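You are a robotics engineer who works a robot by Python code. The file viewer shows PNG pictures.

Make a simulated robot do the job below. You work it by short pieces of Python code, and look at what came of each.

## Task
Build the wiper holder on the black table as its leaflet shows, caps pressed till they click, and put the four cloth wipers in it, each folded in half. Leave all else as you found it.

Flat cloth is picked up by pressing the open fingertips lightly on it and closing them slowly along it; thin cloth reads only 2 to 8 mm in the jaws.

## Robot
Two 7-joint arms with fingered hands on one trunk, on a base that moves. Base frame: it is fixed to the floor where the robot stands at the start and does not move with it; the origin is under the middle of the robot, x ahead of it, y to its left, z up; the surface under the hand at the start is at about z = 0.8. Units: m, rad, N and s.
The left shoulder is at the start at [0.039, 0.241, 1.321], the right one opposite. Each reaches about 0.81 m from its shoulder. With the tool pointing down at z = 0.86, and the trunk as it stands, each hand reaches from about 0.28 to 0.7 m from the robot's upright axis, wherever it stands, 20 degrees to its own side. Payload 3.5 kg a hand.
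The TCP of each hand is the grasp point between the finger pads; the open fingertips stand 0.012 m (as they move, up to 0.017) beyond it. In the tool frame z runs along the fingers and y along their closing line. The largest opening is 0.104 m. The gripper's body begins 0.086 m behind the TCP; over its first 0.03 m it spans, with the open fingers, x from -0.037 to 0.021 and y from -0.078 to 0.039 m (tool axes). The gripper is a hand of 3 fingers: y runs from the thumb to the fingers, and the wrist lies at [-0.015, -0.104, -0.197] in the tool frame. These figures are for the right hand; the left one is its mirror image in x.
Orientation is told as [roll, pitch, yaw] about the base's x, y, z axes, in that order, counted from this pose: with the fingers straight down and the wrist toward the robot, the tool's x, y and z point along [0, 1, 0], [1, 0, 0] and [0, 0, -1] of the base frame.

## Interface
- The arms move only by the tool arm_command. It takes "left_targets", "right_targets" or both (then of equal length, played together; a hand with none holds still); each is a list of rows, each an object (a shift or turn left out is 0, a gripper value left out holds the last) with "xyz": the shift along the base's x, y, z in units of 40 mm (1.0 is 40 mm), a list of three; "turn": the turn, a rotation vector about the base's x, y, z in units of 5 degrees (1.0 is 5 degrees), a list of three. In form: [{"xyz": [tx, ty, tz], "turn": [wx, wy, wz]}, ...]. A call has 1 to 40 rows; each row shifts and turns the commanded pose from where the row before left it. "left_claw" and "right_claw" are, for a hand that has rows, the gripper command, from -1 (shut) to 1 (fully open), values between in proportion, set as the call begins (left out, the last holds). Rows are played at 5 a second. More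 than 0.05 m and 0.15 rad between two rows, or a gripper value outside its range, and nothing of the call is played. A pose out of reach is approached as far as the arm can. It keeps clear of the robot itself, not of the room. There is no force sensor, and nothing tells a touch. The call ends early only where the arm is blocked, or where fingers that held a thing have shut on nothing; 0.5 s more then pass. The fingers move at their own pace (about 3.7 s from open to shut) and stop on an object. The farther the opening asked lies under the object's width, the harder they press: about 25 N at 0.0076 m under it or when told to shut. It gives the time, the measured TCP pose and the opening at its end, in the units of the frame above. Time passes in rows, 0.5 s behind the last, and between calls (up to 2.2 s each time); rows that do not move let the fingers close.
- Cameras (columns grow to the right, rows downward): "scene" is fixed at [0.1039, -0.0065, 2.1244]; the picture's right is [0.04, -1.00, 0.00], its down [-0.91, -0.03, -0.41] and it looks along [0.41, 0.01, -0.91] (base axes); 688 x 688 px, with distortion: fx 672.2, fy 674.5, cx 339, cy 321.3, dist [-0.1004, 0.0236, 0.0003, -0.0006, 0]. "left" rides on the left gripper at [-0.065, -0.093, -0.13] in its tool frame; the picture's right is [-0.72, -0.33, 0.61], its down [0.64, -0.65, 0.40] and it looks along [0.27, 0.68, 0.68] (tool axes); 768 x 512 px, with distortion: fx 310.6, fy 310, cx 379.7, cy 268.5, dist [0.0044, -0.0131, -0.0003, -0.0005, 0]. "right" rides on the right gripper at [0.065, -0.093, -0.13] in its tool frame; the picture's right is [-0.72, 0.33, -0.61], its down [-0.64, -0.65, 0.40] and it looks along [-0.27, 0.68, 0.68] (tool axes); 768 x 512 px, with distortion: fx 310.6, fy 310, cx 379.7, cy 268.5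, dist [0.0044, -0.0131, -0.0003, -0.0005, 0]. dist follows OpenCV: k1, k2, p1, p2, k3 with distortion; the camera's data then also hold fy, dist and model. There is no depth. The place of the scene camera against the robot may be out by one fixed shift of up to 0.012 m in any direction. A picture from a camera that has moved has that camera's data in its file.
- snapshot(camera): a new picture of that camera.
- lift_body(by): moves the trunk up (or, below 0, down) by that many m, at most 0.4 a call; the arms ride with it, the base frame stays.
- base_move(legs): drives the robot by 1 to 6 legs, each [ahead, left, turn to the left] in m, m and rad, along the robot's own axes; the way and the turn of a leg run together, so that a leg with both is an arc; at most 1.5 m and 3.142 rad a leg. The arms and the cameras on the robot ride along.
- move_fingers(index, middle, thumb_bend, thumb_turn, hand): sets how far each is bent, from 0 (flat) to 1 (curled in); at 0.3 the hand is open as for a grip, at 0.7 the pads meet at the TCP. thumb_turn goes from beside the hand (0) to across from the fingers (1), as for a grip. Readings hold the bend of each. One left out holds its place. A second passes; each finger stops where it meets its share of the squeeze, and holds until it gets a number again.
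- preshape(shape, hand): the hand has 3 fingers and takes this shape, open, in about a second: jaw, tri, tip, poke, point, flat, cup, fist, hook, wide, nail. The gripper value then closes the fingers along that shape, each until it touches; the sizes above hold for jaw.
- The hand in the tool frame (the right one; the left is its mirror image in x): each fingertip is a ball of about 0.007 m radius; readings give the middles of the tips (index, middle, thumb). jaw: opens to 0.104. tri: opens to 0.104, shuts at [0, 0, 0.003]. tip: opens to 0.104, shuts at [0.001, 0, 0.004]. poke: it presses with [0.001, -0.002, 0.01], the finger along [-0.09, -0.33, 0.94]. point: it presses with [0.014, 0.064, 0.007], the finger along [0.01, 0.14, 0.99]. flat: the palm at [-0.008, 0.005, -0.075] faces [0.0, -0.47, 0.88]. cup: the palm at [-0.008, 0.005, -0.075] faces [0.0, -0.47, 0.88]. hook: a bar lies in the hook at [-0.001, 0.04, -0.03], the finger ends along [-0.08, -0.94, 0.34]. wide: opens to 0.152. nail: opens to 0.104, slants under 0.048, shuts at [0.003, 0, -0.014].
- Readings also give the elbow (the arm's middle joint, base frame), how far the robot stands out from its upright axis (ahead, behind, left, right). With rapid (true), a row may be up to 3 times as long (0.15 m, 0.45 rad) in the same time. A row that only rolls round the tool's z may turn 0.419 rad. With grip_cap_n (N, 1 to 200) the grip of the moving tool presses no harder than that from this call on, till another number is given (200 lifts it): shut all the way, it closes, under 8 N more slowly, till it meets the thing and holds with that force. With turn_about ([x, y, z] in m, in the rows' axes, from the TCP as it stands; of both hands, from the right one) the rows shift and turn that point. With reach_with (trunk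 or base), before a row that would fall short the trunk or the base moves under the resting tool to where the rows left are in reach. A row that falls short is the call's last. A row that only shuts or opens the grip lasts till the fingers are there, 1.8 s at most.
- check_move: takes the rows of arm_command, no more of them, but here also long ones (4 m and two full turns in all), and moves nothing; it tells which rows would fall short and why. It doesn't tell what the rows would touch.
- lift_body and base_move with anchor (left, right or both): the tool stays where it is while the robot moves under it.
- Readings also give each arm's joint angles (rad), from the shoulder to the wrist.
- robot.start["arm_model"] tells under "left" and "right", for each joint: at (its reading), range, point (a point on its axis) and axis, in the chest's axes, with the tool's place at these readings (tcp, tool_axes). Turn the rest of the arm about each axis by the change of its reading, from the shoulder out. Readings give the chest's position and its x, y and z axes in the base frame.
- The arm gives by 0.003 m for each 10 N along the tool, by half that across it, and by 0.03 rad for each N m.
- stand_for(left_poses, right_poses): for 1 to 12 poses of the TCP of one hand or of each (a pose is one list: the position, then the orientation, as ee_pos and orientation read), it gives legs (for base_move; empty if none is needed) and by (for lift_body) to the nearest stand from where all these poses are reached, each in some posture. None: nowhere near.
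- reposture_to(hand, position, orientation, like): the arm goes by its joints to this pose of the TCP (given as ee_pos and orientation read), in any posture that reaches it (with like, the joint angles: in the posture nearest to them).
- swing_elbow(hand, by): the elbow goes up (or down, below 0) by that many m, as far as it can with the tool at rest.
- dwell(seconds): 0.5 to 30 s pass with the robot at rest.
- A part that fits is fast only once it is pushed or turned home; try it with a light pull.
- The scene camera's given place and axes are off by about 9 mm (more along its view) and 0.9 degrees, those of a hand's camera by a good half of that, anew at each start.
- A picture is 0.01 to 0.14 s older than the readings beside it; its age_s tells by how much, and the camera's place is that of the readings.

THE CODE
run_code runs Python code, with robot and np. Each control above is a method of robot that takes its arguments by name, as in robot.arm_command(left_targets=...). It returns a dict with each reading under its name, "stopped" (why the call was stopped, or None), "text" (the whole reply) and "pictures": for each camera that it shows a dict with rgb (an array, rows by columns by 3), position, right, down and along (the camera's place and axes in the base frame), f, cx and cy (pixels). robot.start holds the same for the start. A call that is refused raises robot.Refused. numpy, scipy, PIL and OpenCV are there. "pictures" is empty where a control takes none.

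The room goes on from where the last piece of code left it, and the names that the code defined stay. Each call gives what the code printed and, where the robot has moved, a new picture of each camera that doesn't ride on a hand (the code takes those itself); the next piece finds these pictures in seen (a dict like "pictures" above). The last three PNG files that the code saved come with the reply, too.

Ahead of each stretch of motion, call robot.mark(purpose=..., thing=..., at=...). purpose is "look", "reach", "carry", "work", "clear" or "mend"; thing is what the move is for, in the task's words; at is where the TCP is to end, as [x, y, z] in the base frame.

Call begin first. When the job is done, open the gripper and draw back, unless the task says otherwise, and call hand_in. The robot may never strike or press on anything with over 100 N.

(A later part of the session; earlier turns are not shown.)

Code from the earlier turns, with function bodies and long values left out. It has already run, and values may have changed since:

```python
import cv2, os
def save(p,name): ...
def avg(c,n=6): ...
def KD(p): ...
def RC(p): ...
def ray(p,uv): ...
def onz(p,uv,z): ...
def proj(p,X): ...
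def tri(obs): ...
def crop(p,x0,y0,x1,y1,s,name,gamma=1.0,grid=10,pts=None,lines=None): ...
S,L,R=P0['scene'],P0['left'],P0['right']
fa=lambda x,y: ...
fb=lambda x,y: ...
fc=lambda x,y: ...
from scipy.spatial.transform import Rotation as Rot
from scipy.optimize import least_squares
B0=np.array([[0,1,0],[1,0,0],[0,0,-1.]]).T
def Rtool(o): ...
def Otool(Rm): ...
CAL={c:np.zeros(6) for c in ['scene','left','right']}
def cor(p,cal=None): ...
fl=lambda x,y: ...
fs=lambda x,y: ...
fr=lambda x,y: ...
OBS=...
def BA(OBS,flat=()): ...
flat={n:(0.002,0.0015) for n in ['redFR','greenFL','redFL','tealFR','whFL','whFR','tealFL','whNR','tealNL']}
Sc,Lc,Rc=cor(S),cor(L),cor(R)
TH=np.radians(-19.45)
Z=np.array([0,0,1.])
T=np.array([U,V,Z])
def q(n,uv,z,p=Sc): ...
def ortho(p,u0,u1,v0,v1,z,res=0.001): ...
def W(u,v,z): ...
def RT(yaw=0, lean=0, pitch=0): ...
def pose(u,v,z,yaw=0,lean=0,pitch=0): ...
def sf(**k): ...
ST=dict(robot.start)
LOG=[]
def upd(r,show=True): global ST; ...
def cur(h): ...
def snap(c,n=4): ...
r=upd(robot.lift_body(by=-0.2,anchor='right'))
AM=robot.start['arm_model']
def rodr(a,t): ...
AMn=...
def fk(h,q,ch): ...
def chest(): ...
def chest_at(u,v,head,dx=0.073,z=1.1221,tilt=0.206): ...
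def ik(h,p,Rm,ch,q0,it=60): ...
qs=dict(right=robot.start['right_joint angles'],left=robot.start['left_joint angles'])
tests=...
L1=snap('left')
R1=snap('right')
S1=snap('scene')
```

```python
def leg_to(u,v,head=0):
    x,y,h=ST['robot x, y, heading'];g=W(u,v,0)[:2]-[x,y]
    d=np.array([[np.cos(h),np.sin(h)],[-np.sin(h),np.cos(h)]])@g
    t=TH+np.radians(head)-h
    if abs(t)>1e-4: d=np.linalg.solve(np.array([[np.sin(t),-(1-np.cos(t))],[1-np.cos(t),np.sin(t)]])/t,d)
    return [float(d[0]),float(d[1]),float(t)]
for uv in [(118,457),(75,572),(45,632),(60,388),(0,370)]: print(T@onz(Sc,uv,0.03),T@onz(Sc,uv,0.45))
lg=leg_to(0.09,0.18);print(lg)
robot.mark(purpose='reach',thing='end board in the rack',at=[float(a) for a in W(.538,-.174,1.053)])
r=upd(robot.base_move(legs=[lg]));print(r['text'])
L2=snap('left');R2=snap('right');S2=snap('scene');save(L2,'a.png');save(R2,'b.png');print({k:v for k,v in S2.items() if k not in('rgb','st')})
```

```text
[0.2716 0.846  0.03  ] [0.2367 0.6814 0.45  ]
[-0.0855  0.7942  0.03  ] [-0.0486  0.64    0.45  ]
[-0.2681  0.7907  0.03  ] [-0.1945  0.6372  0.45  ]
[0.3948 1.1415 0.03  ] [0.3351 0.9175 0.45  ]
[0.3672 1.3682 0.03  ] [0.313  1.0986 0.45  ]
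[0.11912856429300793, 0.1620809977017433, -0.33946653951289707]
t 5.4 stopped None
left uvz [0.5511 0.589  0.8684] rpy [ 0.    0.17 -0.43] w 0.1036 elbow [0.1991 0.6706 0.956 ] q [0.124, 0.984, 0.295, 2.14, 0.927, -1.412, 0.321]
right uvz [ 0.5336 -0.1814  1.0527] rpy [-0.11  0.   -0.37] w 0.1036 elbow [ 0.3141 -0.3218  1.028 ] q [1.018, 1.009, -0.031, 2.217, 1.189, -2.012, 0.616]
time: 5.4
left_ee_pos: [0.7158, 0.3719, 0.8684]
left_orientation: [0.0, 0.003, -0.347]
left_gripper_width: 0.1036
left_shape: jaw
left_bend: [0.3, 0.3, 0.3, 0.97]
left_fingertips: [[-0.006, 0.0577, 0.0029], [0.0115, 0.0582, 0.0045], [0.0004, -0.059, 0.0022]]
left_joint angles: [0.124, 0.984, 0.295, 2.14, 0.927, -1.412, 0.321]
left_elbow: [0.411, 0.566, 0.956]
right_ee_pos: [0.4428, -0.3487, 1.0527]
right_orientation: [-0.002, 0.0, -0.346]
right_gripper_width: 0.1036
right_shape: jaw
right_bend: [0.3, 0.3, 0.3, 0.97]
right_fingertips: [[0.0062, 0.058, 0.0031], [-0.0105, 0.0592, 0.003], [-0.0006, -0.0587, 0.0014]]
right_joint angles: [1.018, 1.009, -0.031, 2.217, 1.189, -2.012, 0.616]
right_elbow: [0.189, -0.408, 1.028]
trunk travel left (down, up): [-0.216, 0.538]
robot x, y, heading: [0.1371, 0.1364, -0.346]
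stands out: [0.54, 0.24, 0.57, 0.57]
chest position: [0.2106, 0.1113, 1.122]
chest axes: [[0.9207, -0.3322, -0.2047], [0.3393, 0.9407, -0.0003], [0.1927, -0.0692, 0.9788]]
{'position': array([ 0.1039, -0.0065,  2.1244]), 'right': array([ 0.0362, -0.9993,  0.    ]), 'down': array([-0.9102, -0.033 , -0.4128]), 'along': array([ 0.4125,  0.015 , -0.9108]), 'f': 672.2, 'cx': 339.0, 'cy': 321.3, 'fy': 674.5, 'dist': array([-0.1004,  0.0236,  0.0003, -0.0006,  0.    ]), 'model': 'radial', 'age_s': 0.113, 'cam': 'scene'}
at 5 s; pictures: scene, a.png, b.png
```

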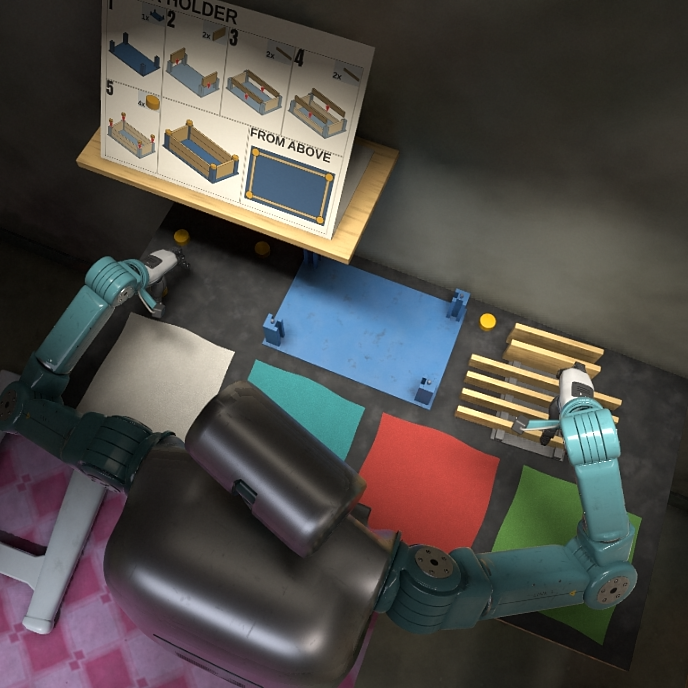

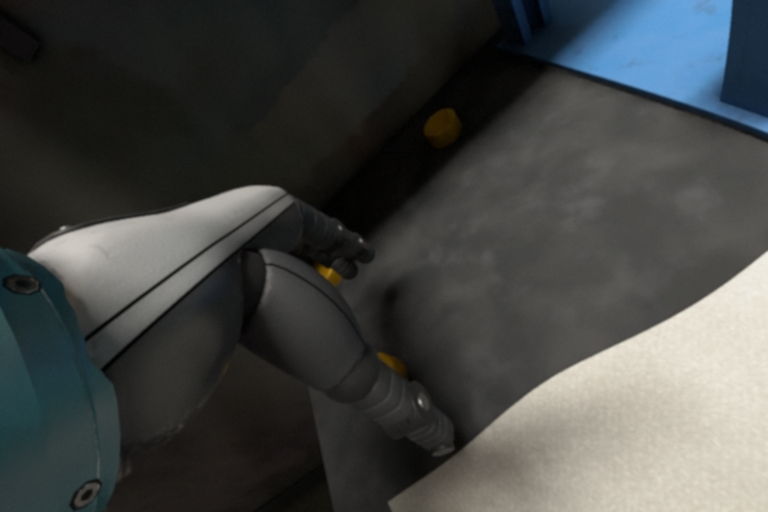

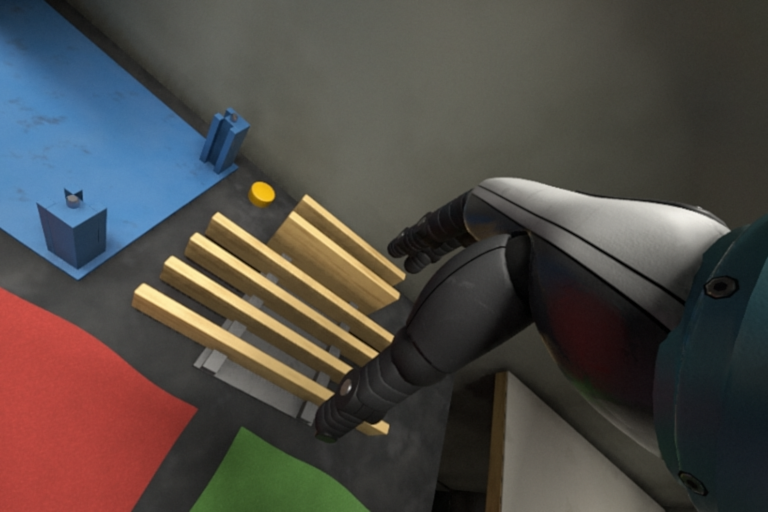

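```python
from scipy.ndimage import map_coordinates
def Rz(a): return np.array([[np.cos(a),-np.sin(a),0],[np.sin(a),np.cos(a),0],[0,0,1.]])
def box_edges(c,Rm,h):
    E=[]
    for k in range(3):
        i,j=(k+1)%3,(k+2)%3
        for si in(-1,1):
            for sj in(-1,1):
                a=np.zeros(3);a[i]=si*h[i];a[j]=sj*h[j];b=a.copy();a[k]=-h[k];b[k]=h[k];E.append([c+Rm@a,c+Rm@b])
    return E
PR=dict(hu=.6635,hv=.194,hyaw=0.,hz=.799,pa=.1235,pb=.189,a=.1005,b=.167,h=.0148,H=.083,w=.0063,d0=.007,
  tk=.010,eL=.184,eH=.08,sL=.317,sH=.04,ru=.5643,rv=-.2015,ryaw=.069,rz=.801,rp=.0387)
for n in ['e1','e2','s1','s2','s3','s4']: PR[n+'du']=0.;PR[n+'dv']=0.;PR[n+'roll']=0.
for c in CAL:
    for i in range(6): PR[c+str(i)]=CAL[c][i]
def hframe(P): return W(P['hu'],P['hv'],P['hz']),T.T@Rz(P['hyaw'])
def holder(P):
    c,Rm=hframe(P);E=[];Bx=[];h,w,d,H=P['h'],P['w'],P['d0'],P['H']
    f=lambda x,y,z:c+Rm@np.array([x,y,z])
    co=[(1,1),(1,-1),(-1,-1),(-1,1)]
    for i in range(4):
        E.append([f(co[i][0]*P['pa'],co[i][1]*P['pb'],0),f(co[i-1][0]*P['pa'],co[i-1][1]*P['pb'],0)])
    poly=[(-h,-h),(h,-h),(h,-w),(d,-w),(d,w),(h,w),(h,h),(w,h),(w,d),(-w,d),(-w,h),(-h,h)]
    for su,sv in co:
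        g=lambda x,y,z:f(su*(P['a']-x),sv*(P['b']-y),z)
        for i in range(12):
            E.append([g(*poly[i],H),g(*poly[i-1],H)]);E.append([g(*poly[i],0),g(*poly[i-1],0)]);E.append([g(*poly[i],0),g(*poly[i],H)])
        for x0,x1,y0,y1 in [(-h,d,-h,d),(d,h,-h,-w),(-h,-w,d,h),(d,h,w,h),(w,h,d,h)]:
            Bx.append((g((x0+x1)/2,(y0+y1)/2,H/2),Rm,np.array([abs(x1-x0)/2,abs(y1-y0)/2,H/2])))
        Bx.append((g(0,0,H+.005),Rm,np.array([.004,.004,.005])))
    return E,Bx
def bdim(P,n): return np.array([P['tk'],P[n[0]+'L'],P[n[0]+'H']])/2
def rackpose(P,n):
    k=['s1','s2','s3','s4','e1','e2'].index(n);Rm=T.T@Rz(P['ryaw']);h=bdim(P,n)
    R2=Rm@rodr([0,1,0],P[n+'roll'])
    return W(P['ru'],P['rv'],P['rz'])+Rm@[k*P['rp']+P[n+'du'],P[n+'dv'],0]+R2@[0,0,h[2]],R2,h
SHELF=(W(.703,.462,1.192),T.T,np.array([.117,.251,.008]))
def rackmodel(names):
    def m(P):
        E,Bx=holder(P)
        for n in names:
            b=rackpose(P,n);E+=box_edges(*b);Bx.append(b)
        return E,Bx+[SHELF]
    return m
def camP(p,P): return cor(p,{p['cam']:np.array([P[p['cam']+str(i)] for i in range(6)])})
def fproj(p,Xw):
    Xc=(Xw-p['position'])@np.array([p['right'],p['down'],p['along']]).T
    x,y=Xc[:,0]/Xc[:,2],Xc[:,1]/Xc[:,2];k1,k2,p1,p2,k3=p['dist'];r2=x*x+y*y;s=1+k1*r2+k2*r2*r2
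    return np.c_[p['f']*(x*s+2*p1*x*y+p2*(r2+2*x*x))+p['cx'],p['fy']*(y*s+p1*(r2+2*y*y)+2*p2*x*y)+p['cy']],(Xc[:,2]>0.02)&(r2<2.6)
def visible(o,Xw,Bx,eps=0.00015):
    vis=np.ones(len(Xw),bool)
    for c,Rm,h in Bx:
        a=Rm.T@(o-c);d=(Xw-o)@Rm;d[np.abs(d)<1e-12]=1e-12;hh=h-eps
        t1=(-hh-a)/d;t2=(hh-a)/d
        tn=np.minimum(t1,t2).max(1);tf=np.maximum(t1,t2).min(1)
        vis&=~((tn<tf)&(tn<1)&(tf>0))
    return vis
def samples(p,q,E,Bx,step=2.5):
    E=np.array(E);ids=[];ts=[]
    for i,(a,b) in enumerate(E):
        dist=max(0.08,np.linalg.norm((a+b)/2-q['position']));n=int(np.clip(np.linalg.norm(b-a)/dist*q['f']/step,1,150))
        ids+= [i]*n;ts+=list((np.arange(n)+.5)/n)
    ids=np.array(ids);ts=np.array(ts)[:,None]
    Xw=E[ids,0]*(1-ts)+E[ids,1]*ts
    uv,ok=fproj(q,Xw);dd=E[ids,1]-E[ids,0];dd/=np.linalg.norm(dd,axis=1)[:,None]
    uv2,_=fproj(q,Xw+1e-4*dd);tg=uv2-uv;tg/=np.linalg.norm(tg,axis=1)[:,None]+1e-12
    Hh,Ww=p['rgb'].shape[:2]
    ok&=(uv[:,0]>4)&(uv[:,0]<Ww-5)&(uv[:,1]>4)&(uv[:,1]<Hh-5)
    ok&=visible(q['position'],Xw,Bx)
    if 'mask' in p:
        k=np.where(ok)[0];ok[k]&=p['mask'][uv[k,1].astype(int),uv[k,0].astype(int)]==0
    return ids[ok],ts[ok],uv[ok],np.c_[-tg[ok,1],tg[ok,0]]
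from scipy.spatial import cKDTree
def measure(p,q,E,Bx,rng,thr=3.0,sep=2.8):
    ids,ts,uv,nn=samples(p,q,E,Bx)
    if len(ids)==0: return ids,ts,uv,nn,np.zeros(0)
    i2,_,uvd,_=samples(p,q,E,Bx,1.0);tr=cKDTree(uvd)
    keep=np.array([np.all(i2[l]==i) for l,i in zip(tr.query_ball_point(uv,sep),ids)])
    ids,ts,uv,nn=ids[keep],ts[keep],uv[keep],nn[keep]
    s=np.arange(-rng-1,rng+1.01,0.25);tg=np.c_[nn[:,1],-nn[:,0]]
    im=p['rgb'].astype(float);prof=0
    for o in(-1,0,1):
        pts=uv[:,None]+s[None,:,None]*nn[:,None]+o*tg[:,None]
        prof=prof+np.stack([map_coordinates(im[...,c],[pts[...,1],pts[...,0]],order=1,mode='nearest') for c in range(3)],-1)/3
    g=np.linalg.norm(prof[:,6:]-prof[:,:-6],axis=-1)/1.5;sm=s[3:-3]
    loc=np.zeros_like(g,bool);loc[:,1:-1]=(g[:,1:-1]>=g[:,:-2])&(g[:,1:-1]>g[:,2:])
    sc=np.where(loc,g*np.exp(-0.5*(sm/(0.7*rng))**2),0);k=sc.argmax(1);r=np.arange(len(k))
    ok=(sc[r,k]>0)&(g[r,k]>thr)
    wgt=np.clip(g-0.6*g[r,k][:,None],0,None)*(np.abs(sm[None]-sm[k][:,None])<=1.5)
    off=(wgt*sm).sum(1)/(wgt.sum(1)+1e-9)
    return ids[ok],ts[ok],(uv+off[:,None]*nn)[ok],nn[ok],np.minimum(1,g[r,k]/10)[ok]
def fit(P,free,views,rngs=(4,3,2,2),P0_=None,verbose=True,sep=2.8):
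    # free: name->prior sigma ; views: list of (pic,model)
    P=dict(P);Pp=dict(P0_ or P);ks=list(free);sg=np.array([free[k] for k in ks])
    for rng in rngs:
        M=[]
        for p,m in views:
            E,Bx=m(P);M.append(measure(p,camV(p,P),E,Bx,rng,sep=sep))
        def res(P):
            out=[];cache={}
            for (p,m),(ids,ts,uv,nn,w) in zip(views,M):
                if id(m) not in cache: cache[id(m)]=np.array(m(P)[0])
                E=cache[id(m)];u,_=fproj(camV(p,P),E[ids,0]*(1-ts)+E[ids,1]*ts);out.append(((u-uv)*nn).sum(1))
            return np.concatenate(out)
        w0=np.concatenate([m[4]/np.sqrt(np.maximum(1,np.bincount(m[0],minlength=1)[m[0]]/6)) for m in M])
        r=res(P);J=np.array([(res({**P,k:P[k]+1e-5})-r)/1e-5 for k in ks]).T
        dx=np.zeros(len(ks));x0=np.array([P[k]-Pp[k] for k in ks])
        for it in range(8):
            rr=r+J@dx;w=w0**2/(1+(rr/(0.25*rng))**2)/0.6**2
            A=J.T@(J*w[:,None])+np.diag(1/sg**2);dx=np.linalg.solve(A,-J.T@(w*r)-x0/sg**2)
        for k,d in zip(ks,dx):P[k]+=d
    rr=res(P);sd=np.sqrt(np.diag(np.linalg.inv(A)))
    if verbose:
        i=0;o=[]
        for m in M: o.append((len(m[0]),round(float(np.median(np.abs(rr[i:i+len(m[0])]))),2) if len(m[0]) else None));i+=len(m[0])
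        print('n,med',o);print(', '.join(f'{k}={P[k]*1000:.1f}({s*1000:.1f})' for k,s in zip(ks,sd)))
    return P
def camV(p,P):
    q=camP(p,P)
    if 'grp' in p:   # per-stand odometry error
        g=p['grp'];c=W(.66,.19,0);Rm=Rz(P[g+'yaw']);q['position']=c+Rm@(q['position']-c)+W(P[g+'u'],P[g+'v'],P[g+'z'])
        for k in('right','down','along'):q[k]=Rm@q[k]
    return q
def overlay(p,P,m,box,s,name,gamma=0.7):
    E,Bx=m(P);ids,ts,uv,nn=samples(p,camV(p,P),E,Bx,1.5)
    a=crop(p,*box,s,None,gamma)
    for x,y in uv:
        cv2.circle(a,(int((x-box[0]+.5)*s*16),int((y-box[1]+.5)*s*16)),10,(255,0,0),-1,cv2.LINE_AA,4)
    if name: save(a,name)
    return a
def pmask(p,*polys):
    m=np.zeros(p['rgb'].shape[:2],np.uint8)
    for po in polys: cv2.fillPoly(m,[np.array(po,np.int32)],1)
    p['mask']=m
HR=[(382,245),(400,225),(465,185),(490,172),(600,184),(768,205),(768,512),(655,512),(645,445),(560,392),(535,335),(450,385),(385,428),(330,450),(308,440),(310,400),(345,365),(385,335),(415,285),(400,275)]
HL=[(762-x,y+6) for x,y in HR]
for p in(R,R1,R2): pmask(p,HR)
for p in(L,L1,L2): pmask(p,HL)
pmask(S,[(540,365),(560,350),(585,352),(600,385),(640,410),(688,688),(590,688),(590,455),(535,455),(538,425),(552,420),(552,380)])
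pmask(S2,[(555,365),(592,365),(600,400),(625,430),(630,500),(560,500),(555,445),(508,440),(508,415),(548,415)])
for p in (R,L,R1,L1): p['grp']='g0'
for k in('u','v','z','yaw'): PR['g0'+k]=0.
ALLB=['s1','s2','s3','s4','e1','e2'];m0=rackmodel(ALLB)
overlay(R2,PR,m0,(20,90,440,450),3,'a.png');overlay(L2,PR,m0,(400,0,768,200),3,'b.png')
```

```text
at 5 s; pictures: a.png, b.png
```

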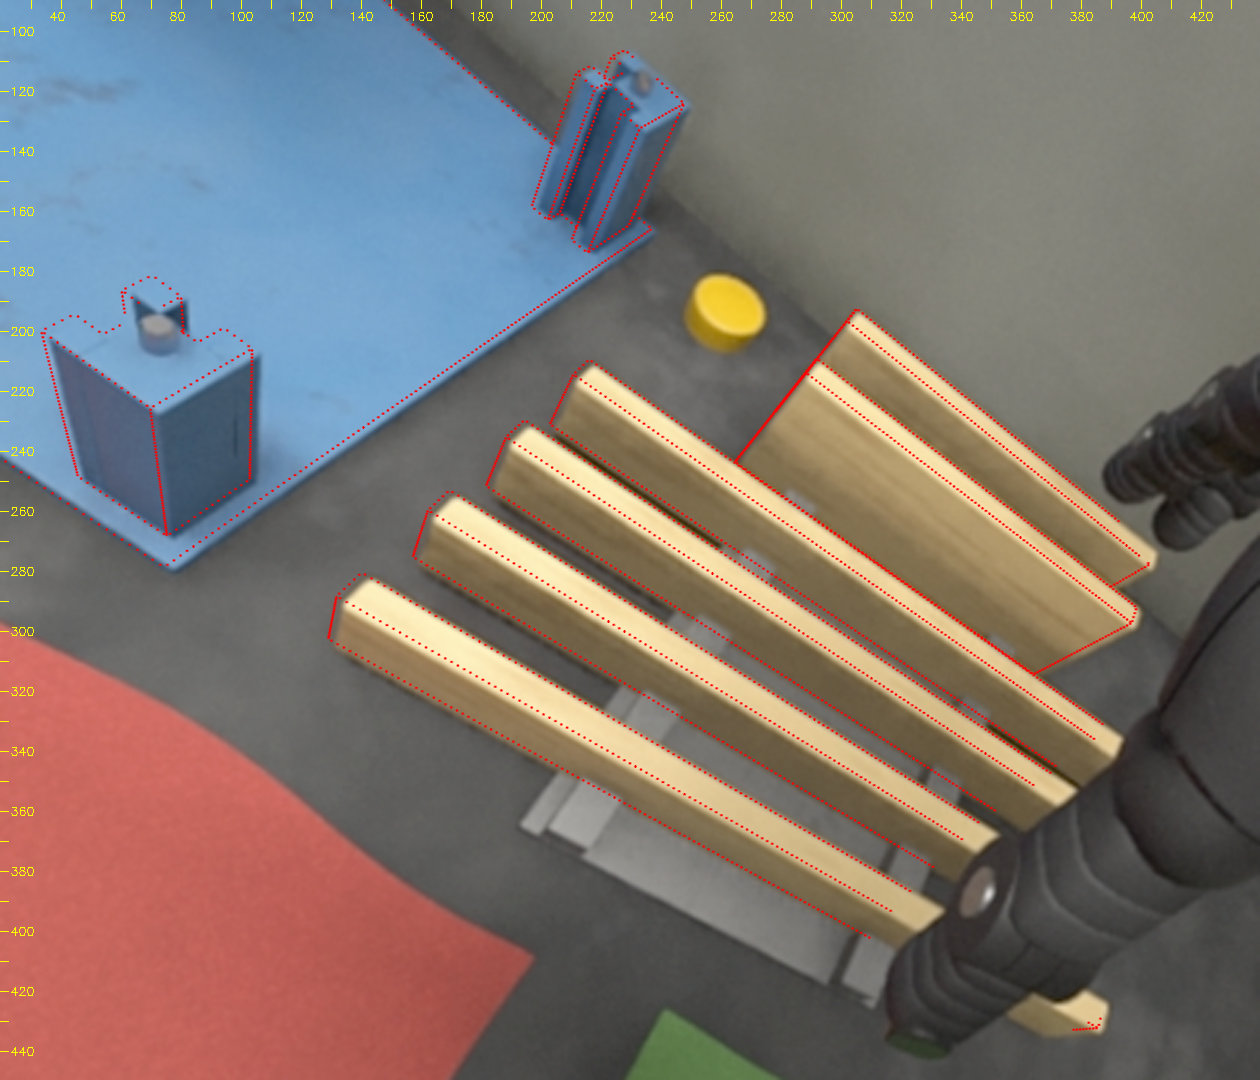

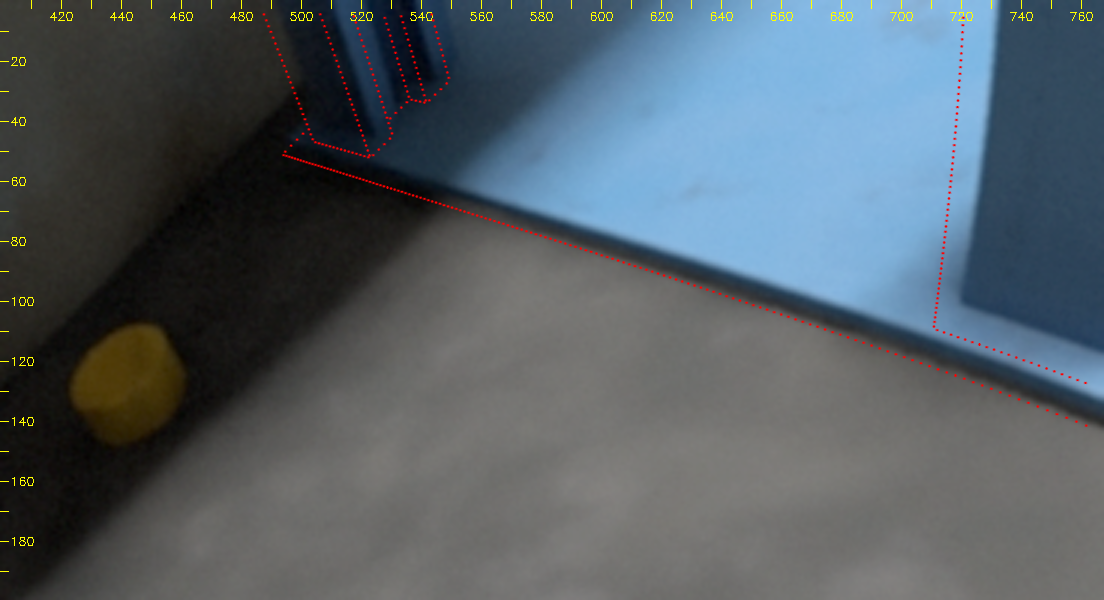

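```python
def corner(p,uv,w=4):
    g=cv2.cvtColor(p['rgb'],cv2.COLOR_RGB2GRAY);c=cv2.cornerSubPix(g,np.float32([[uv]]),(w,w),(-1,-1),(3,40,0.01));return tuple(c[0,0])
f2=lambda x,y:(20+x/3-.5,90+y/3-.5)
for n,p,uv in [('whFR',L1,(527,94)),('whNR',L1,(721,395)),('tealFL',L1,(586,55)),('whFL',L2,(388,502)),('redFR',R2,f2(535,958)),('greenFL',R2,f2(667,1009))]:
    c=corner(p,uv);print(n,uv,c);OBS[n].append((p,c))
OBS['whNL']=[(S,fs(45,905)),(L1,corner(L1,(319,460)))];flat['whNL']=(0.002,0.0015)
OBS['cap3'].append((L2,(400+122/3,363/3)));OBS['plNR'].append((R2,f2(174,569)));OBS['plFR'].append((R2,f2(657,232)));OBS['pinNR'].append((R2,f2(159,326)));OBS['pNRa'].append((R2,f2(159,414)));OBS['pNRc'].append((R2,f2(174,535)));OBS['s1'].append((R2,f2(372,578)));OBS['s4'].append((R2,f2(597,365)));OBS['e2'].append((R2,f2(860,312)))
cal,X,zt,s=BA(OBS,flat);CAL.update(cal);print(cal,zt)
for n in X: 
    if len(OBS[n])>2: print(n,T@X[n],[np.round(proj(cor(p),X[n])-uv,1) for p,uv in OBS[n]])
for c in CAL:
    for i in range(6): PR[c+str(i)]=CAL[c][i]
_holder=holder
PR['pt']=.003
def holder(P):
    E,Bx=_holder(P);c,Rm=hframe(P)
    for a,b in E[:4]: E.append([a-Z*P['pt'],b-Z*P['pt']])
    Bx.append((c-Z*P['pt']/2,Rm,np.array([P['pa'],P['pb'],P['pt']/2])))
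    return E,Bx
overlay(R2,PR,m0,(20,90,440,450),3,'a.png');overlay(L2,PR,m0,(400,0,768,200),3,'b.png')
```

```text
whFR (527, 94) (np.float32(526.576), np.float32(93.02059))
whNR (721, 395) (np.float32(720.9322), np.float32(394.46774))
tealFL (586, 55) (np.float32(584.12317), np.float32(55.573975))
whFL (388, 502) (np.float32(387.12408), np.float32(501.50537))
redFR (197.83333333333334, 408.8333333333333) (np.float32(197.54643), np.float32(408.72885))
greenFL (241.83333333333334, 425.8333333333333) (np.float32(241.28514), np.float32(425.72083))
{'scene': array([-0.0072,  0.0032,  0.0105, -0.0073,  0.0032, -0.0176]), 'left': array([-0.0038,  0.001 , -0.0013, -0.0036,  0.0175, -0.0035]), 'right': array([-0.0025,  0.0076, -0.0048, -0.0034,  0.0003,  0.0034])} 0.7954394569093572
plNR [0.5337 0.0024 0.7996] [array([-0.6,  0.4]), array([-0.1, -0.2]), array([0.4, 0.1])]
plFR [0.7786 0.0021 0.7998] [array([ 0.1, -0.6]), array([-0.1,  0.5]), array([-0.2, -0. ])]
pinNR [0.5556 0.0239 0.8922] [array([ 0.1, -0.2]), array([-0.1, -0. ]), array([0. , 0.1])]
cap3 [0.7357 0.4696 0.8135] [array([-0. ,  0.6]), array([ 0.5, -0.4]), array([-0.4,  0.2])]
s1 [ 0.5506 -0.046   0.8412] [array([ 0.2, -0.1]), array([0.7, 0. ]), array([-0.8,  0.1])]
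s4 [ 0.6654 -0.0384  0.8418] [array([0.1, 0. ]), array([0.7, 0. ]), array([-0.6,  0.1])]
e2 [ 0.7447 -0.0986  0.8837] [array([ 0.4, -0.1]), array([-0.4, -0.1]), array([0.1, 0. ])]
redFR [ 0.493  -0.1618  0.7974] [array([ 0. , -0.7]), array([-0.3,  0.3]), array([ 0.1, -0.2])]
greenFL [ 0.4993 -0.2095  0.7976] [array([-0.3, -0.1]), array([0. , 0.2]), array([ 0. , -0.1])]
whFL [0.4932 0.673  0.7975] [array([-0.1, -0.2]), array([0.2, 0. ]), array([-0.,  0.])]
whFR [0.4968 0.4222 0.7975] [array([0.2, 0. ]), array([-0.3,  0.3]), array([ 0.1, -0.1])]
tealFL [0.4989 0.375  0.797 ] [array([-0. , -0.1]), array([0.3, 0.1]), array([-0.2, -0.1])]
whNR [0.2439 0.4213 0.7974] [array([-0.2,  0.2]), array([ 0.1, -0.3]), array([-0. ,  0.1])]
pNRa [0.5405 0.0092 0.8831] [array([0., 0.]), array([-0.1,  0.1]), array([ 0.1, -0.1])]
pNRc [0.5405 0.0091 0.8044] [array([-0.3,  0.3]), array([-0. , -0.5]), array([0.2, 0.2])]
at 5 s; pictures: a.png, b.png
```

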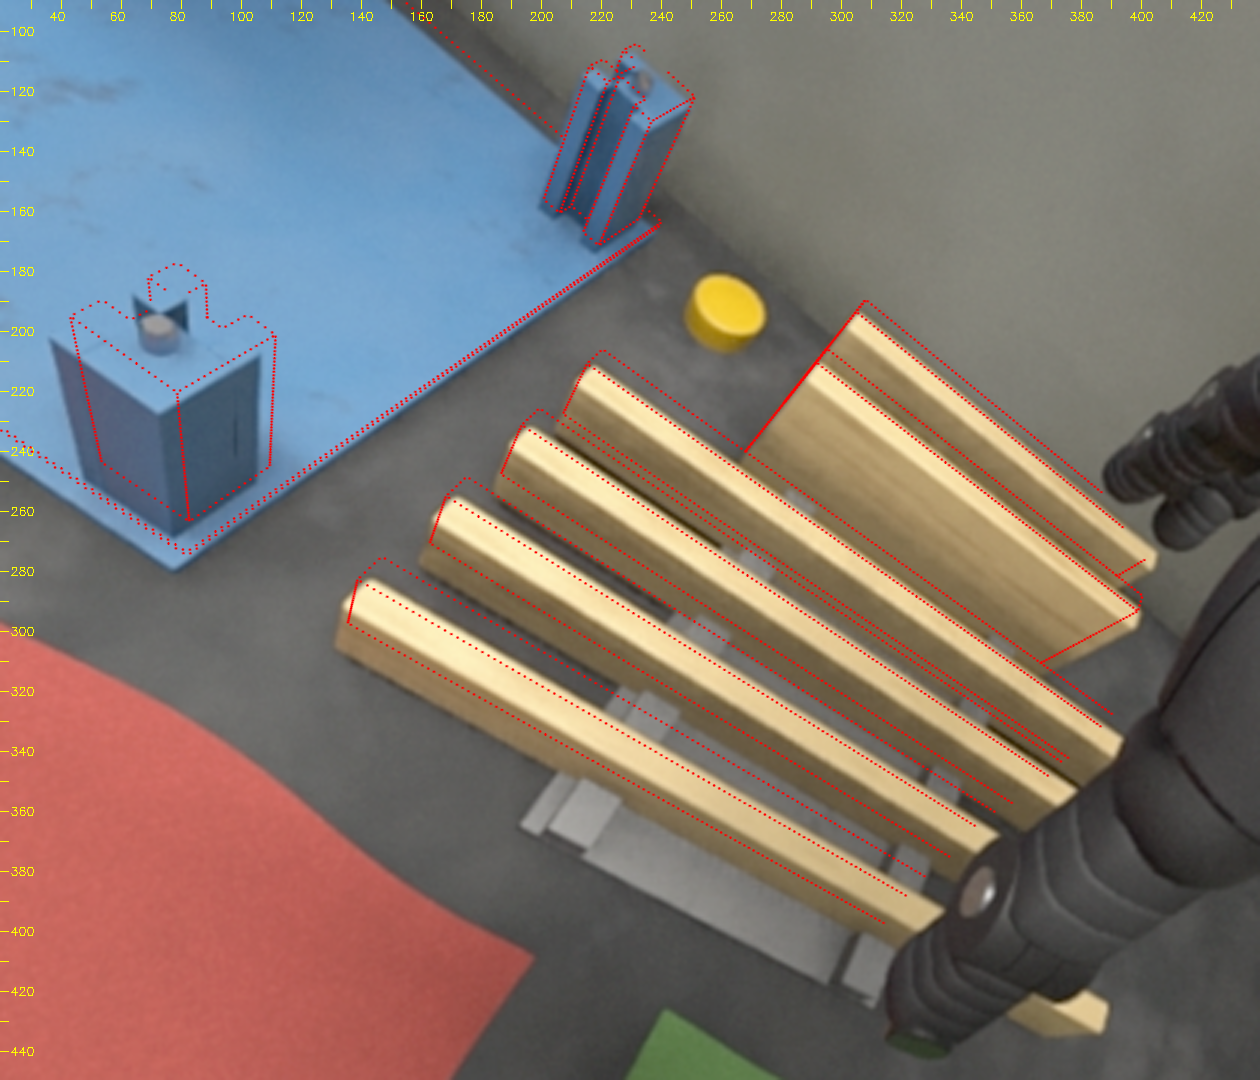

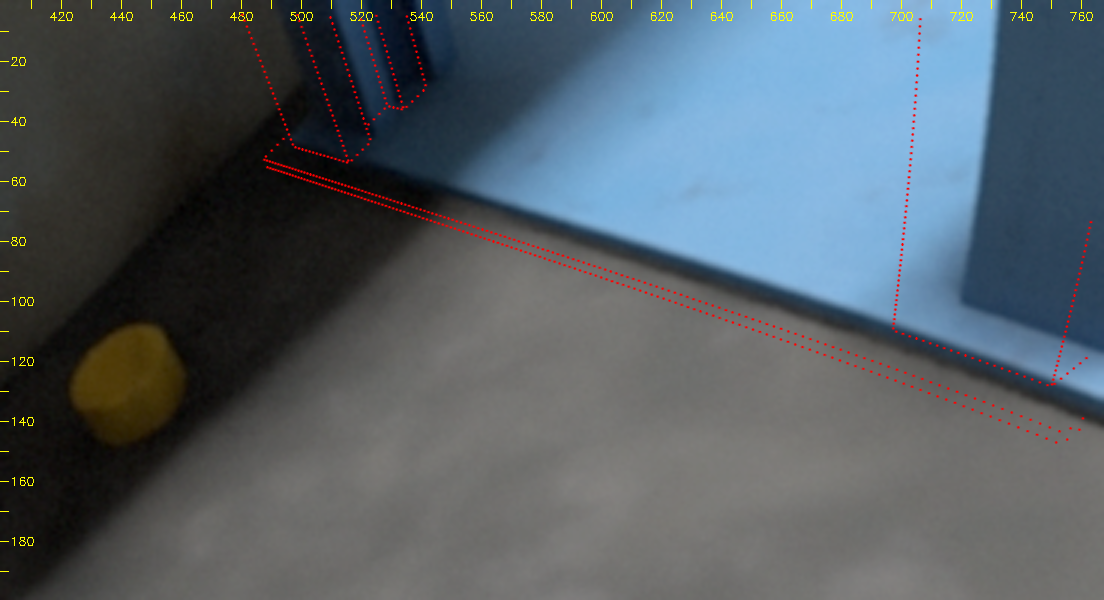

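```python
def tips(p,h):
    st=p['st'];return np.array(st[h+'_ee_pos'])+np.array(st[h+'_fingertips'])@Rtool(st[h+'_orientation']).T
def circ(q,c,r,n=40):
    d=c-q['position'];d/=np.linalg.norm(d);a=np.cross(d,[0,0.3,1]);a/=np.linalg.norm(a);b=np.cross(d,a);t=np.linspace(0,2*np.pi,n,endpoint=False)[:,None]
    return c+r*(np.cos(t)*a+np.sin(t)*b)
def showtips(p,h,q,boxes,name):
    pts=np.concatenate([proj(q,circ(q,c,.007)) for c in tips(p,h)]+[proj(q,tips(p,h))])
    save(np.hstack([crop(p,*b,8,None,0.5,pts=pts) for b in boxes]),name)
print(proj(cor(R2),tips(R2,'right')),proj(R2,tips(R2,'right')))
showtips(R2,'right',cor(R2),[(370,215,450,295),(295,380,375,460)],'a.png')
showtips(L2,'left',cor(L2),[(310,215,390,295),(390,390,470,470)],'b.png')
```

```text
[[396.6864 245.2649]
 [414.0198 259.7159]
 [333.1012 416.0466]] [[393.4731 257.226 ]
 [411.2283 271.7918]
 [324.8021 440.8908]]
at 5 s; pictures: a.png, b.png
```

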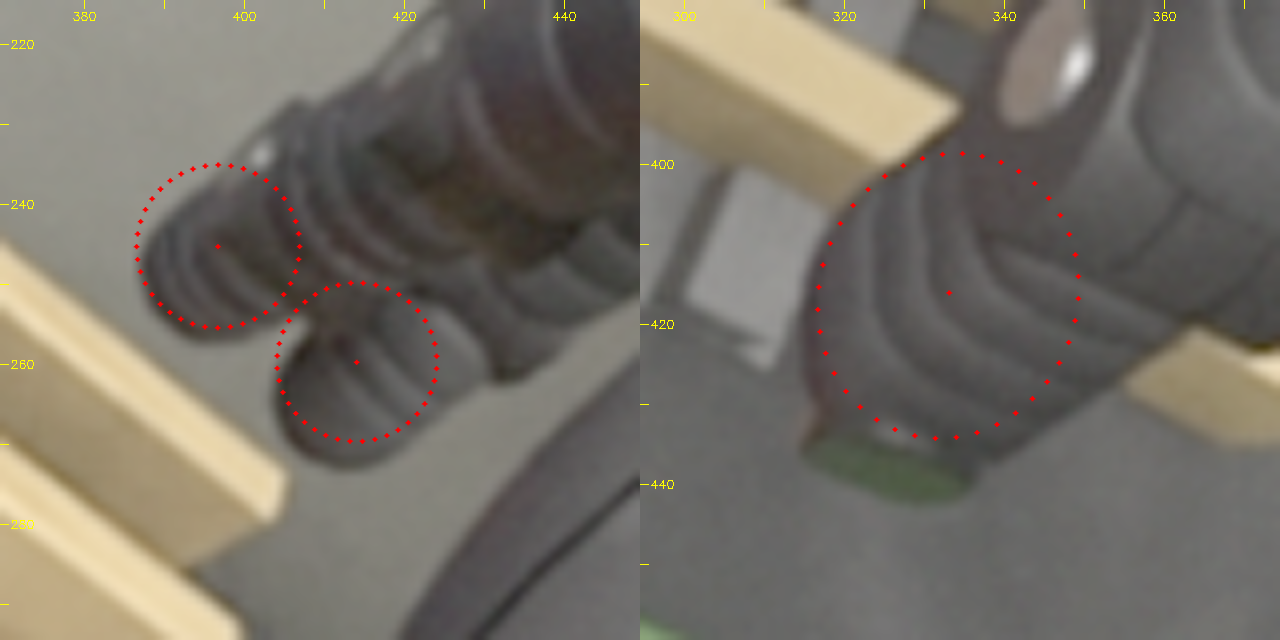

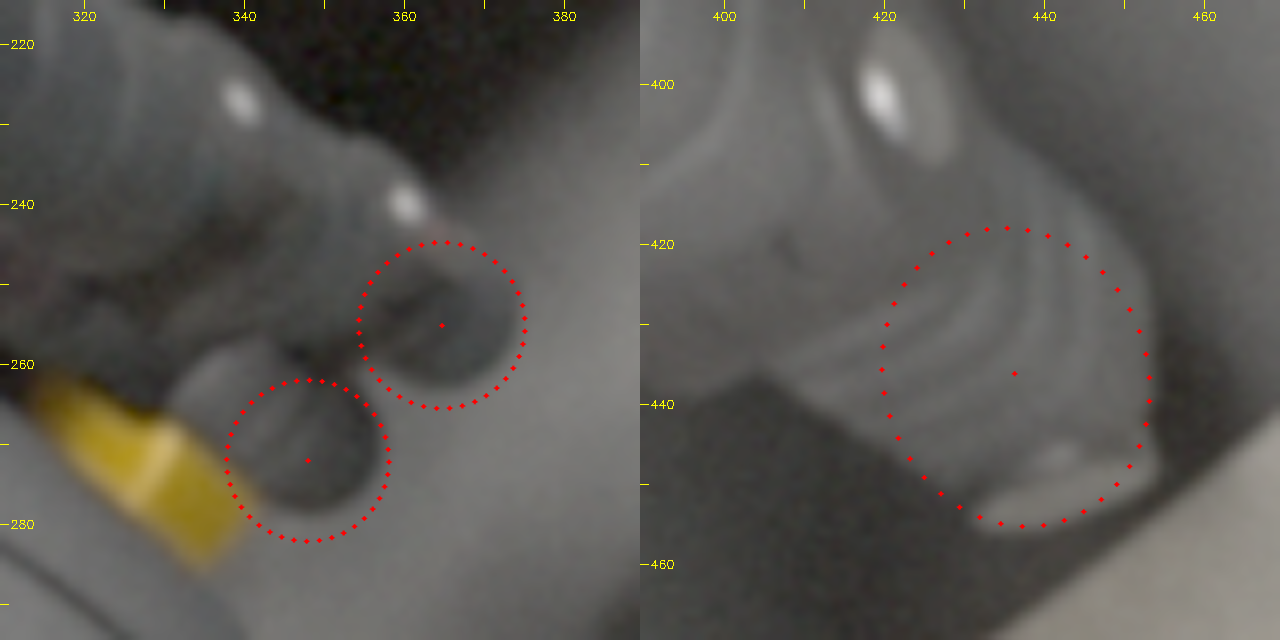

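```python
TIPO=[(R2,tips(R2,'right'),np.array([(395.3,248.7),(412.7,264.2),(329.5,424.5)])),(L2,tips(L2,'left'),np.array([(365.5,254),(348.5,270),(437,437.5)]))]
TIPS=np.array([[1.5],[1.5],[3.]])
CSIG={'scene':np.r_[.007,.007,.01,[.01]*3],'left':np.r_[[.004]*3,[.006]*3],'right':np.r_[[.004]*3,[.006]*3]}
def BA(OBS,flat=()):
    names=list(OBS)
    X0=np.array([tri([(cor(p),uv) for p,uv in OBS[n]])[0] for n in names])
    def f(x):
        cal={c:x[6*i:6*i+6] for i,c in enumerate(CAL)}
        X=x[22:].reshape(-1,3); r=[cal[c]/CSIG[c] for c in cal]; cache={}
        r.append(x[19:22]/[.001,.001,.002])
        PP={'g0u':x[19],'g0v':x[20],'g0yaw':x[21],'g0z':0}
        for c in cal:
            for i in range(6):PP[c+str(i)]=cal[c][i]
        for p,Xt,uv in TIPO: r.append(((fproj(cor(p,cal),Xt)[0]-uv)/TIPS).ravel())
        for n,Y in zip(names,X):
            for p,uv in OBS[n]:
                if id(p) not in cache: cache[id(p)]=camV(p,PP)
                r.append((fproj(cache[id(p)],Y[None])[0][0]-uv)/0.5)
            if n in flat: r.append([(Y[2]-x[18]-flat[n][0])/flat[n][1]])
        return np.concatenate(r)
    x=np.r_[np.concatenate(list(CAL.values())),0.8,0,0,0,X0.ravel()]
    s=least_squares(f,x,loss='soft_l1',x_scale=0.01);print(s.x[19:22])
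    return {c:s.x[6*i:6*i+6] for i,c in enumerate(CAL)},dict(zip(names,s.x[22:].reshape(-1,3))),s.x[18],s
cal,X,zt,s=BA(OBS,flat);CAL.update(cal);print(cal,zt)
for p,Xt,uv in TIPO: print(proj(cor(p),Xt)-uv)
for n in X: print(n,T@X[n],end='; ')
for c in CAL:
    for i in range(6): PR[c+str(i)]=CAL[c][i]
PR['g0u'],PR['g0v'],PR['g0yaw']=s.x[19:22]
```

```text
[ 0.0001 -0.0015 -0.0005]
{'scene': array([-0.0068,  0.0018,  0.0095, -0.0068,  0.0031, -0.0216]), 'left': array([-0.0039,  0.0013,  0.0003, -0.0058,  0.0156, -0.0071]), 'right': array([-0.0015,  0.0053, -0.0024, -0.0019,  0.0005, -0.0004])} 0.7940480668431614
[[ 0.0273  0.2485]
 [ 0.1319 -0.6509]
 [-0.4456  0.079 ]]
[[-0.045  -0.1546]
 [ 0.0292  0.8039]
 [ 0.2489 -0.7042]]
plNR [0.5371 0.0023 0.7982]; plFR [0.7829 0.0028 0.7984]; plNL [0.5366 0.3773 0.7983]; pinNR [0.5589 0.024  0.8912]; pinFR [0.7588 0.0245 0.8915]; pinNL [0.558  0.3554 0.8912]; cap4 [ 0.7667 -0.0476  0.8114]; cap1 [0.5625 0.6388 0.8119]; cap2 [0.6979 0.6544 0.812 ]; cap3 [0.7378 0.4713 0.812 ]; s1 [ 0.5543 -0.0461  0.8401]; s1n [ 0.5437 -0.0466  0.8402]; s1b [ 0.5425 -0.0485  0.8039]; s3 [ 0.631  -0.041   0.8411]; s4 [ 0.6694 -0.0382  0.8407]; s2 [ 0.5923 -0.0436  0.8407]; e1 [ 0.7121 -0.1009  0.8819]; e2 [ 0.749  -0.0981  0.8829]; redFR [ 0.4969 -0.1625  0.796 ]; greenFL [ 0.5034 -0.2104  0.7962]; rack [ 0.5269 -0.1317  0.8017]; redFL [0.4976 0.0877 0.7954]; tealFR [0.4918 0.1247 0.7957]; whFL [0.4935 0.6738 0.7963]; whFR [0.4985 0.4229 0.7962]; tealFL [0.5008 0.3756 0.7957]; whNR [0.2451 0.4209 0.796 ]; tealNL [0.2477 0.3865 0.7954]; pNLa [0.5419 0.3694 0.8833]; pNLb [0.5442 0.3406 0.881 ]; pNLc [0.5444 0.341  0.8016]; pNRa [0.5438 0.0092 0.8822]; pNRb [0.5434 0.0382 0.8829]; pNRc [0.5439 0.009  0.8032]; pNRd [0.5434 0.0378 0.8027]; pFRa [0.7749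 0.0096 0.8835]; pFRb [0.7457 0.0092 0.8824]; shelfNL [0.5813 0.7088 1.1949]; whNL [0.2404 0.6716 0.7962];
at 5 s; pictures: none, as the robot has not moved
```

```python
PR.update(hu=.659,hv=.1897,hz=.801,pa=.1225,pb=.187,a=.100,b=.1657,H=.081,ru=.560,rv=-.2045,rz=.8015,pt=.004)
EXTRA=[]
def tipres(P): return np.concatenate([((fproj(camV(p,P),Xt)[0]-uv)/TIPS).ravel() for p,Xt,uv in TIPO])
def ptsres(P):
    out=[]
    for n in ['whFL','whFR','whNR','tealFL','tealNL','whNL','cap1','cap2','cap3','redFR','greenFL']:
        ob=[(camV(p,P),uv) for p,uv in OBS[n]];A=np.zeros((3,3));b=np.zeros(3)
        for q,uv in ob:
            d=ray(q,uv);M=(np.eye(3)-np.outer(d,d))/(np.linalg.norm(X[n]-q['position'])/q['f'])**2;A+=M;b+=M@q['position']
        Y=np.linalg.solve(A,b)
        out+=[(fproj(q,Y[None])[0][0]-uv)/0.8 for q,uv in ob]
        if n[:3]!='cap': out.append([(Y[2]-(P['hz']-P['pt']+0.001))/0.002])
    return np.concatenate(out)
def fit(P,free,views,rngs=(4,3,2,2),mean=None,verbose=True,sep=2.8,extra=()):
    P=dict(P);Pp={**P,**(mean or {})};ks=list(free);sg=np.array([free[k] for k in ks])
    for rng in rngs:
        M=[]
        for p,m in views:
            E,Bx=m(P);M.append(measure(p,camV(p,P),E,Bx,rng,sep=sep))
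        def res(P):
            out=[];cache={}
            for (p,m),(ids,ts,uv,nn,w) in zip(views,M):
                if len(ids)==0: continue
                if id(m) not in cache: cache[id(m)]=np.array(m(P)[0])
                E=cache[id(m)];u,_=fproj(camV(p,P),E[ids,0]*(1-ts)+E[ids,1]*ts);out.append(((u-uv)*nn).sum(1))
            return np.concatenate(out+[e(P) for e in extra])
        w0=np.concatenate([m[4]/np.sqrt(np.maximum(1,np.bincount(m[0],minlength=1)[m[0]]/6)) for m in M if len(m[0])]);ne=len(w0)
        r=res(P);J=np.array([(res({**P,k:P[k]+1e-5})-r)/1e-5 for k in ks]).T
        dx=np.zeros(len(ks));x0=np.array([P[k]-Pp[k] for k in ks])
        for it in range(8):
            rr=r+J@dx;w=np.r_[w0**2/(1+(rr[:ne]/(0.25*rng))**2)/0.6**2,np.ones(len(r)-ne)]
            A=J.T@(J*w[:,None])+np.diag(1/sg**2);dx=np.linalg.solve(A,-J.T@(w*r)-x0/sg**2)
        for k,d in zip(ks,dx):P[k]+=d
    rr=res(P);sd=np.sqrt(np.diag(np.linalg.inv(A)))
    if verbose:
        i=0;o=[]
        for m in M: o.append((len(m[0]),round(float(np.median(np.abs(rr[i:i+len(m[0])]))),2) if len(m[0]) else None));i+=len(m[0])
        print('n,med',o,'extra rms',np.sqrt(np.mean(rr[ne:]**2)) if len(rr)>ne else None);print(', '.join(f'{k}={P[k]*1000:.1f}({s*1000:.1f})' for k,s in zip(ks,sd)))
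    return P
FH=dict(hu=.005,hv=.005,hyaw=.01,hz=.003,pa=.003,pb=.003,a=.003,b=.003,h=.001,H=.003,w=.001,d0=.0015,pt=.001)
FR_=dict(tk=.001,eL=.004,eH=.003,sL=.004,sH=.002,ru=.005,rv=.005,ryaw=.02,rz=.003,rp=.001)
FB={n+k:s for n in ALLB for k,s in(('du',.0007),('dv',.001),('roll',.03))}
FC={c+str(i):CSIG[c][i] for c in CSIG for i in range(6)}
FG=dict(g0u=.001,g0v=.001,g0yaw=.002,g0z=.0005)
ZERO={k:0. for k in list(FC)+list(FG)+list(FB)}
VIEWS=[(p,m0) for p in (S,S2,R,R2,L,L1,L2)]
import time;t0=time.time()
PR=fit(PR,{**FH,**FR_},VIEWS,(4,3))
PR=fit(PR,{**FH,**FR_,**FB,**FC,**FG},VIEWS,(3,2,2),mean=ZERO,extra=(tipres,ptsres));print(time.time()-t0)
overlay(R2,PR,m0,(20,90,440,450),3,'a.png');overlay(L2,PR,m0,(400,0,768,200),3,'b.png');overlay(S2,PR,m0,(250,240,630,470),3,'c.png')
```

```text
n,med [(644, 0.08), (633, 0.08), (1200, 0.12), (1209, 0.14), (140, 0.24), (17, 0.34), (76, 0.23)] extra rms None
hu=658.5(0.1), hv=189.8(0.1), hyaw=1.7(0.3), hz=801.8(0.2), pa=121.4(0.3), pb=187.6(0.4), a=100.6(0.1), b=166.1(0.1), h=14.9(0.0), H=81.5(0.2), w=6.6(0.2), d0=7.8(0.6), pt=4.0(1.0), tk=11.8(0.1), eL=183.2(0.4), eH=78.4(0.4), sL=313.8(0.5), sH=38.3(0.3), ru=559.7(0.2), rv=-203.9(0.2), ryaw=73.4(0.7), rz=803.6(0.6), rp=38.2(0.0)
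n,med [(642, 0.08), (630, 0.07), (1231, 0.08), (1238, 0.09), (174, 0.24), (35, 0.29), (235, 0.22)] extra rms 0.34501742517502937
hu=657.6(1.0), hv=190.3(0.5), hyaw=2.8(1.5), hz=803.0(1.1), pa=122.0(0.3), pb=188.0(0.3), a=100.3(0.2), b=165.6(0.3), h=14.9(0.0), H=81.5(0.3), w=6.8(0.1), d0=7.3(0.3), pt=6.5(0.3), tk=11.7(0.1), eL=182.6(0.7), eH=79.2(1.0), sL=312.8(1.0), sH=39.0(0.8), ru=559.6(1.2), rv=-202.2(0.8), ryaw=72.8(1.6), rz=804.0(1.5), rp=38.2(0.2), s1du=-0.0(0.5), s1dv=-0.3(0.4), s1roll=-9.5(7.6), s2du=0.1(0.4), s2dv=-0.2(0.4), s2roll=-12.1(9.3), s3du=0.0(0.4), s3dv=-0.0(0.4), s3roll=-12.6(10.8), s4du=-0.1(0.5), s4dv=0.0(0.5), s4roll=-12.6(12.8), e1du=-0.0(0.5), e1dv=0.3(0.5), e1roll=-10.2(8.2), e2du=0.1(0.7), e2dv=0.3(0.5), e2roll=-11.4(12.9), scene0=-5.1(3.4), scene1=4.3(3.3), scene2=11.9(1.6), scene3=-5.0(2.4), scene4=1.4(2.3), scene5=-22.1(1.4), left0=-4.1(0.6), left1=1.0(0.6), left2=-0.5(1.3), left3=-6.0(1.3), left4=16.7(1.0), left5=-8.4(1.3), right0=-1.3(0.7), right1=5.7(0.6), right2=-2.6(1.1), right3=0.6(1.5), right4=-1.5(1.4), right5=2.1(1.2), g0u=0.1(0.2), g0v=-1.2(0.4), g0yaw=0.3(0.5), g0z=-0.1(0.2)
4.571369886398315
at 5 s; pictures: a.png, b.png, c.png
```

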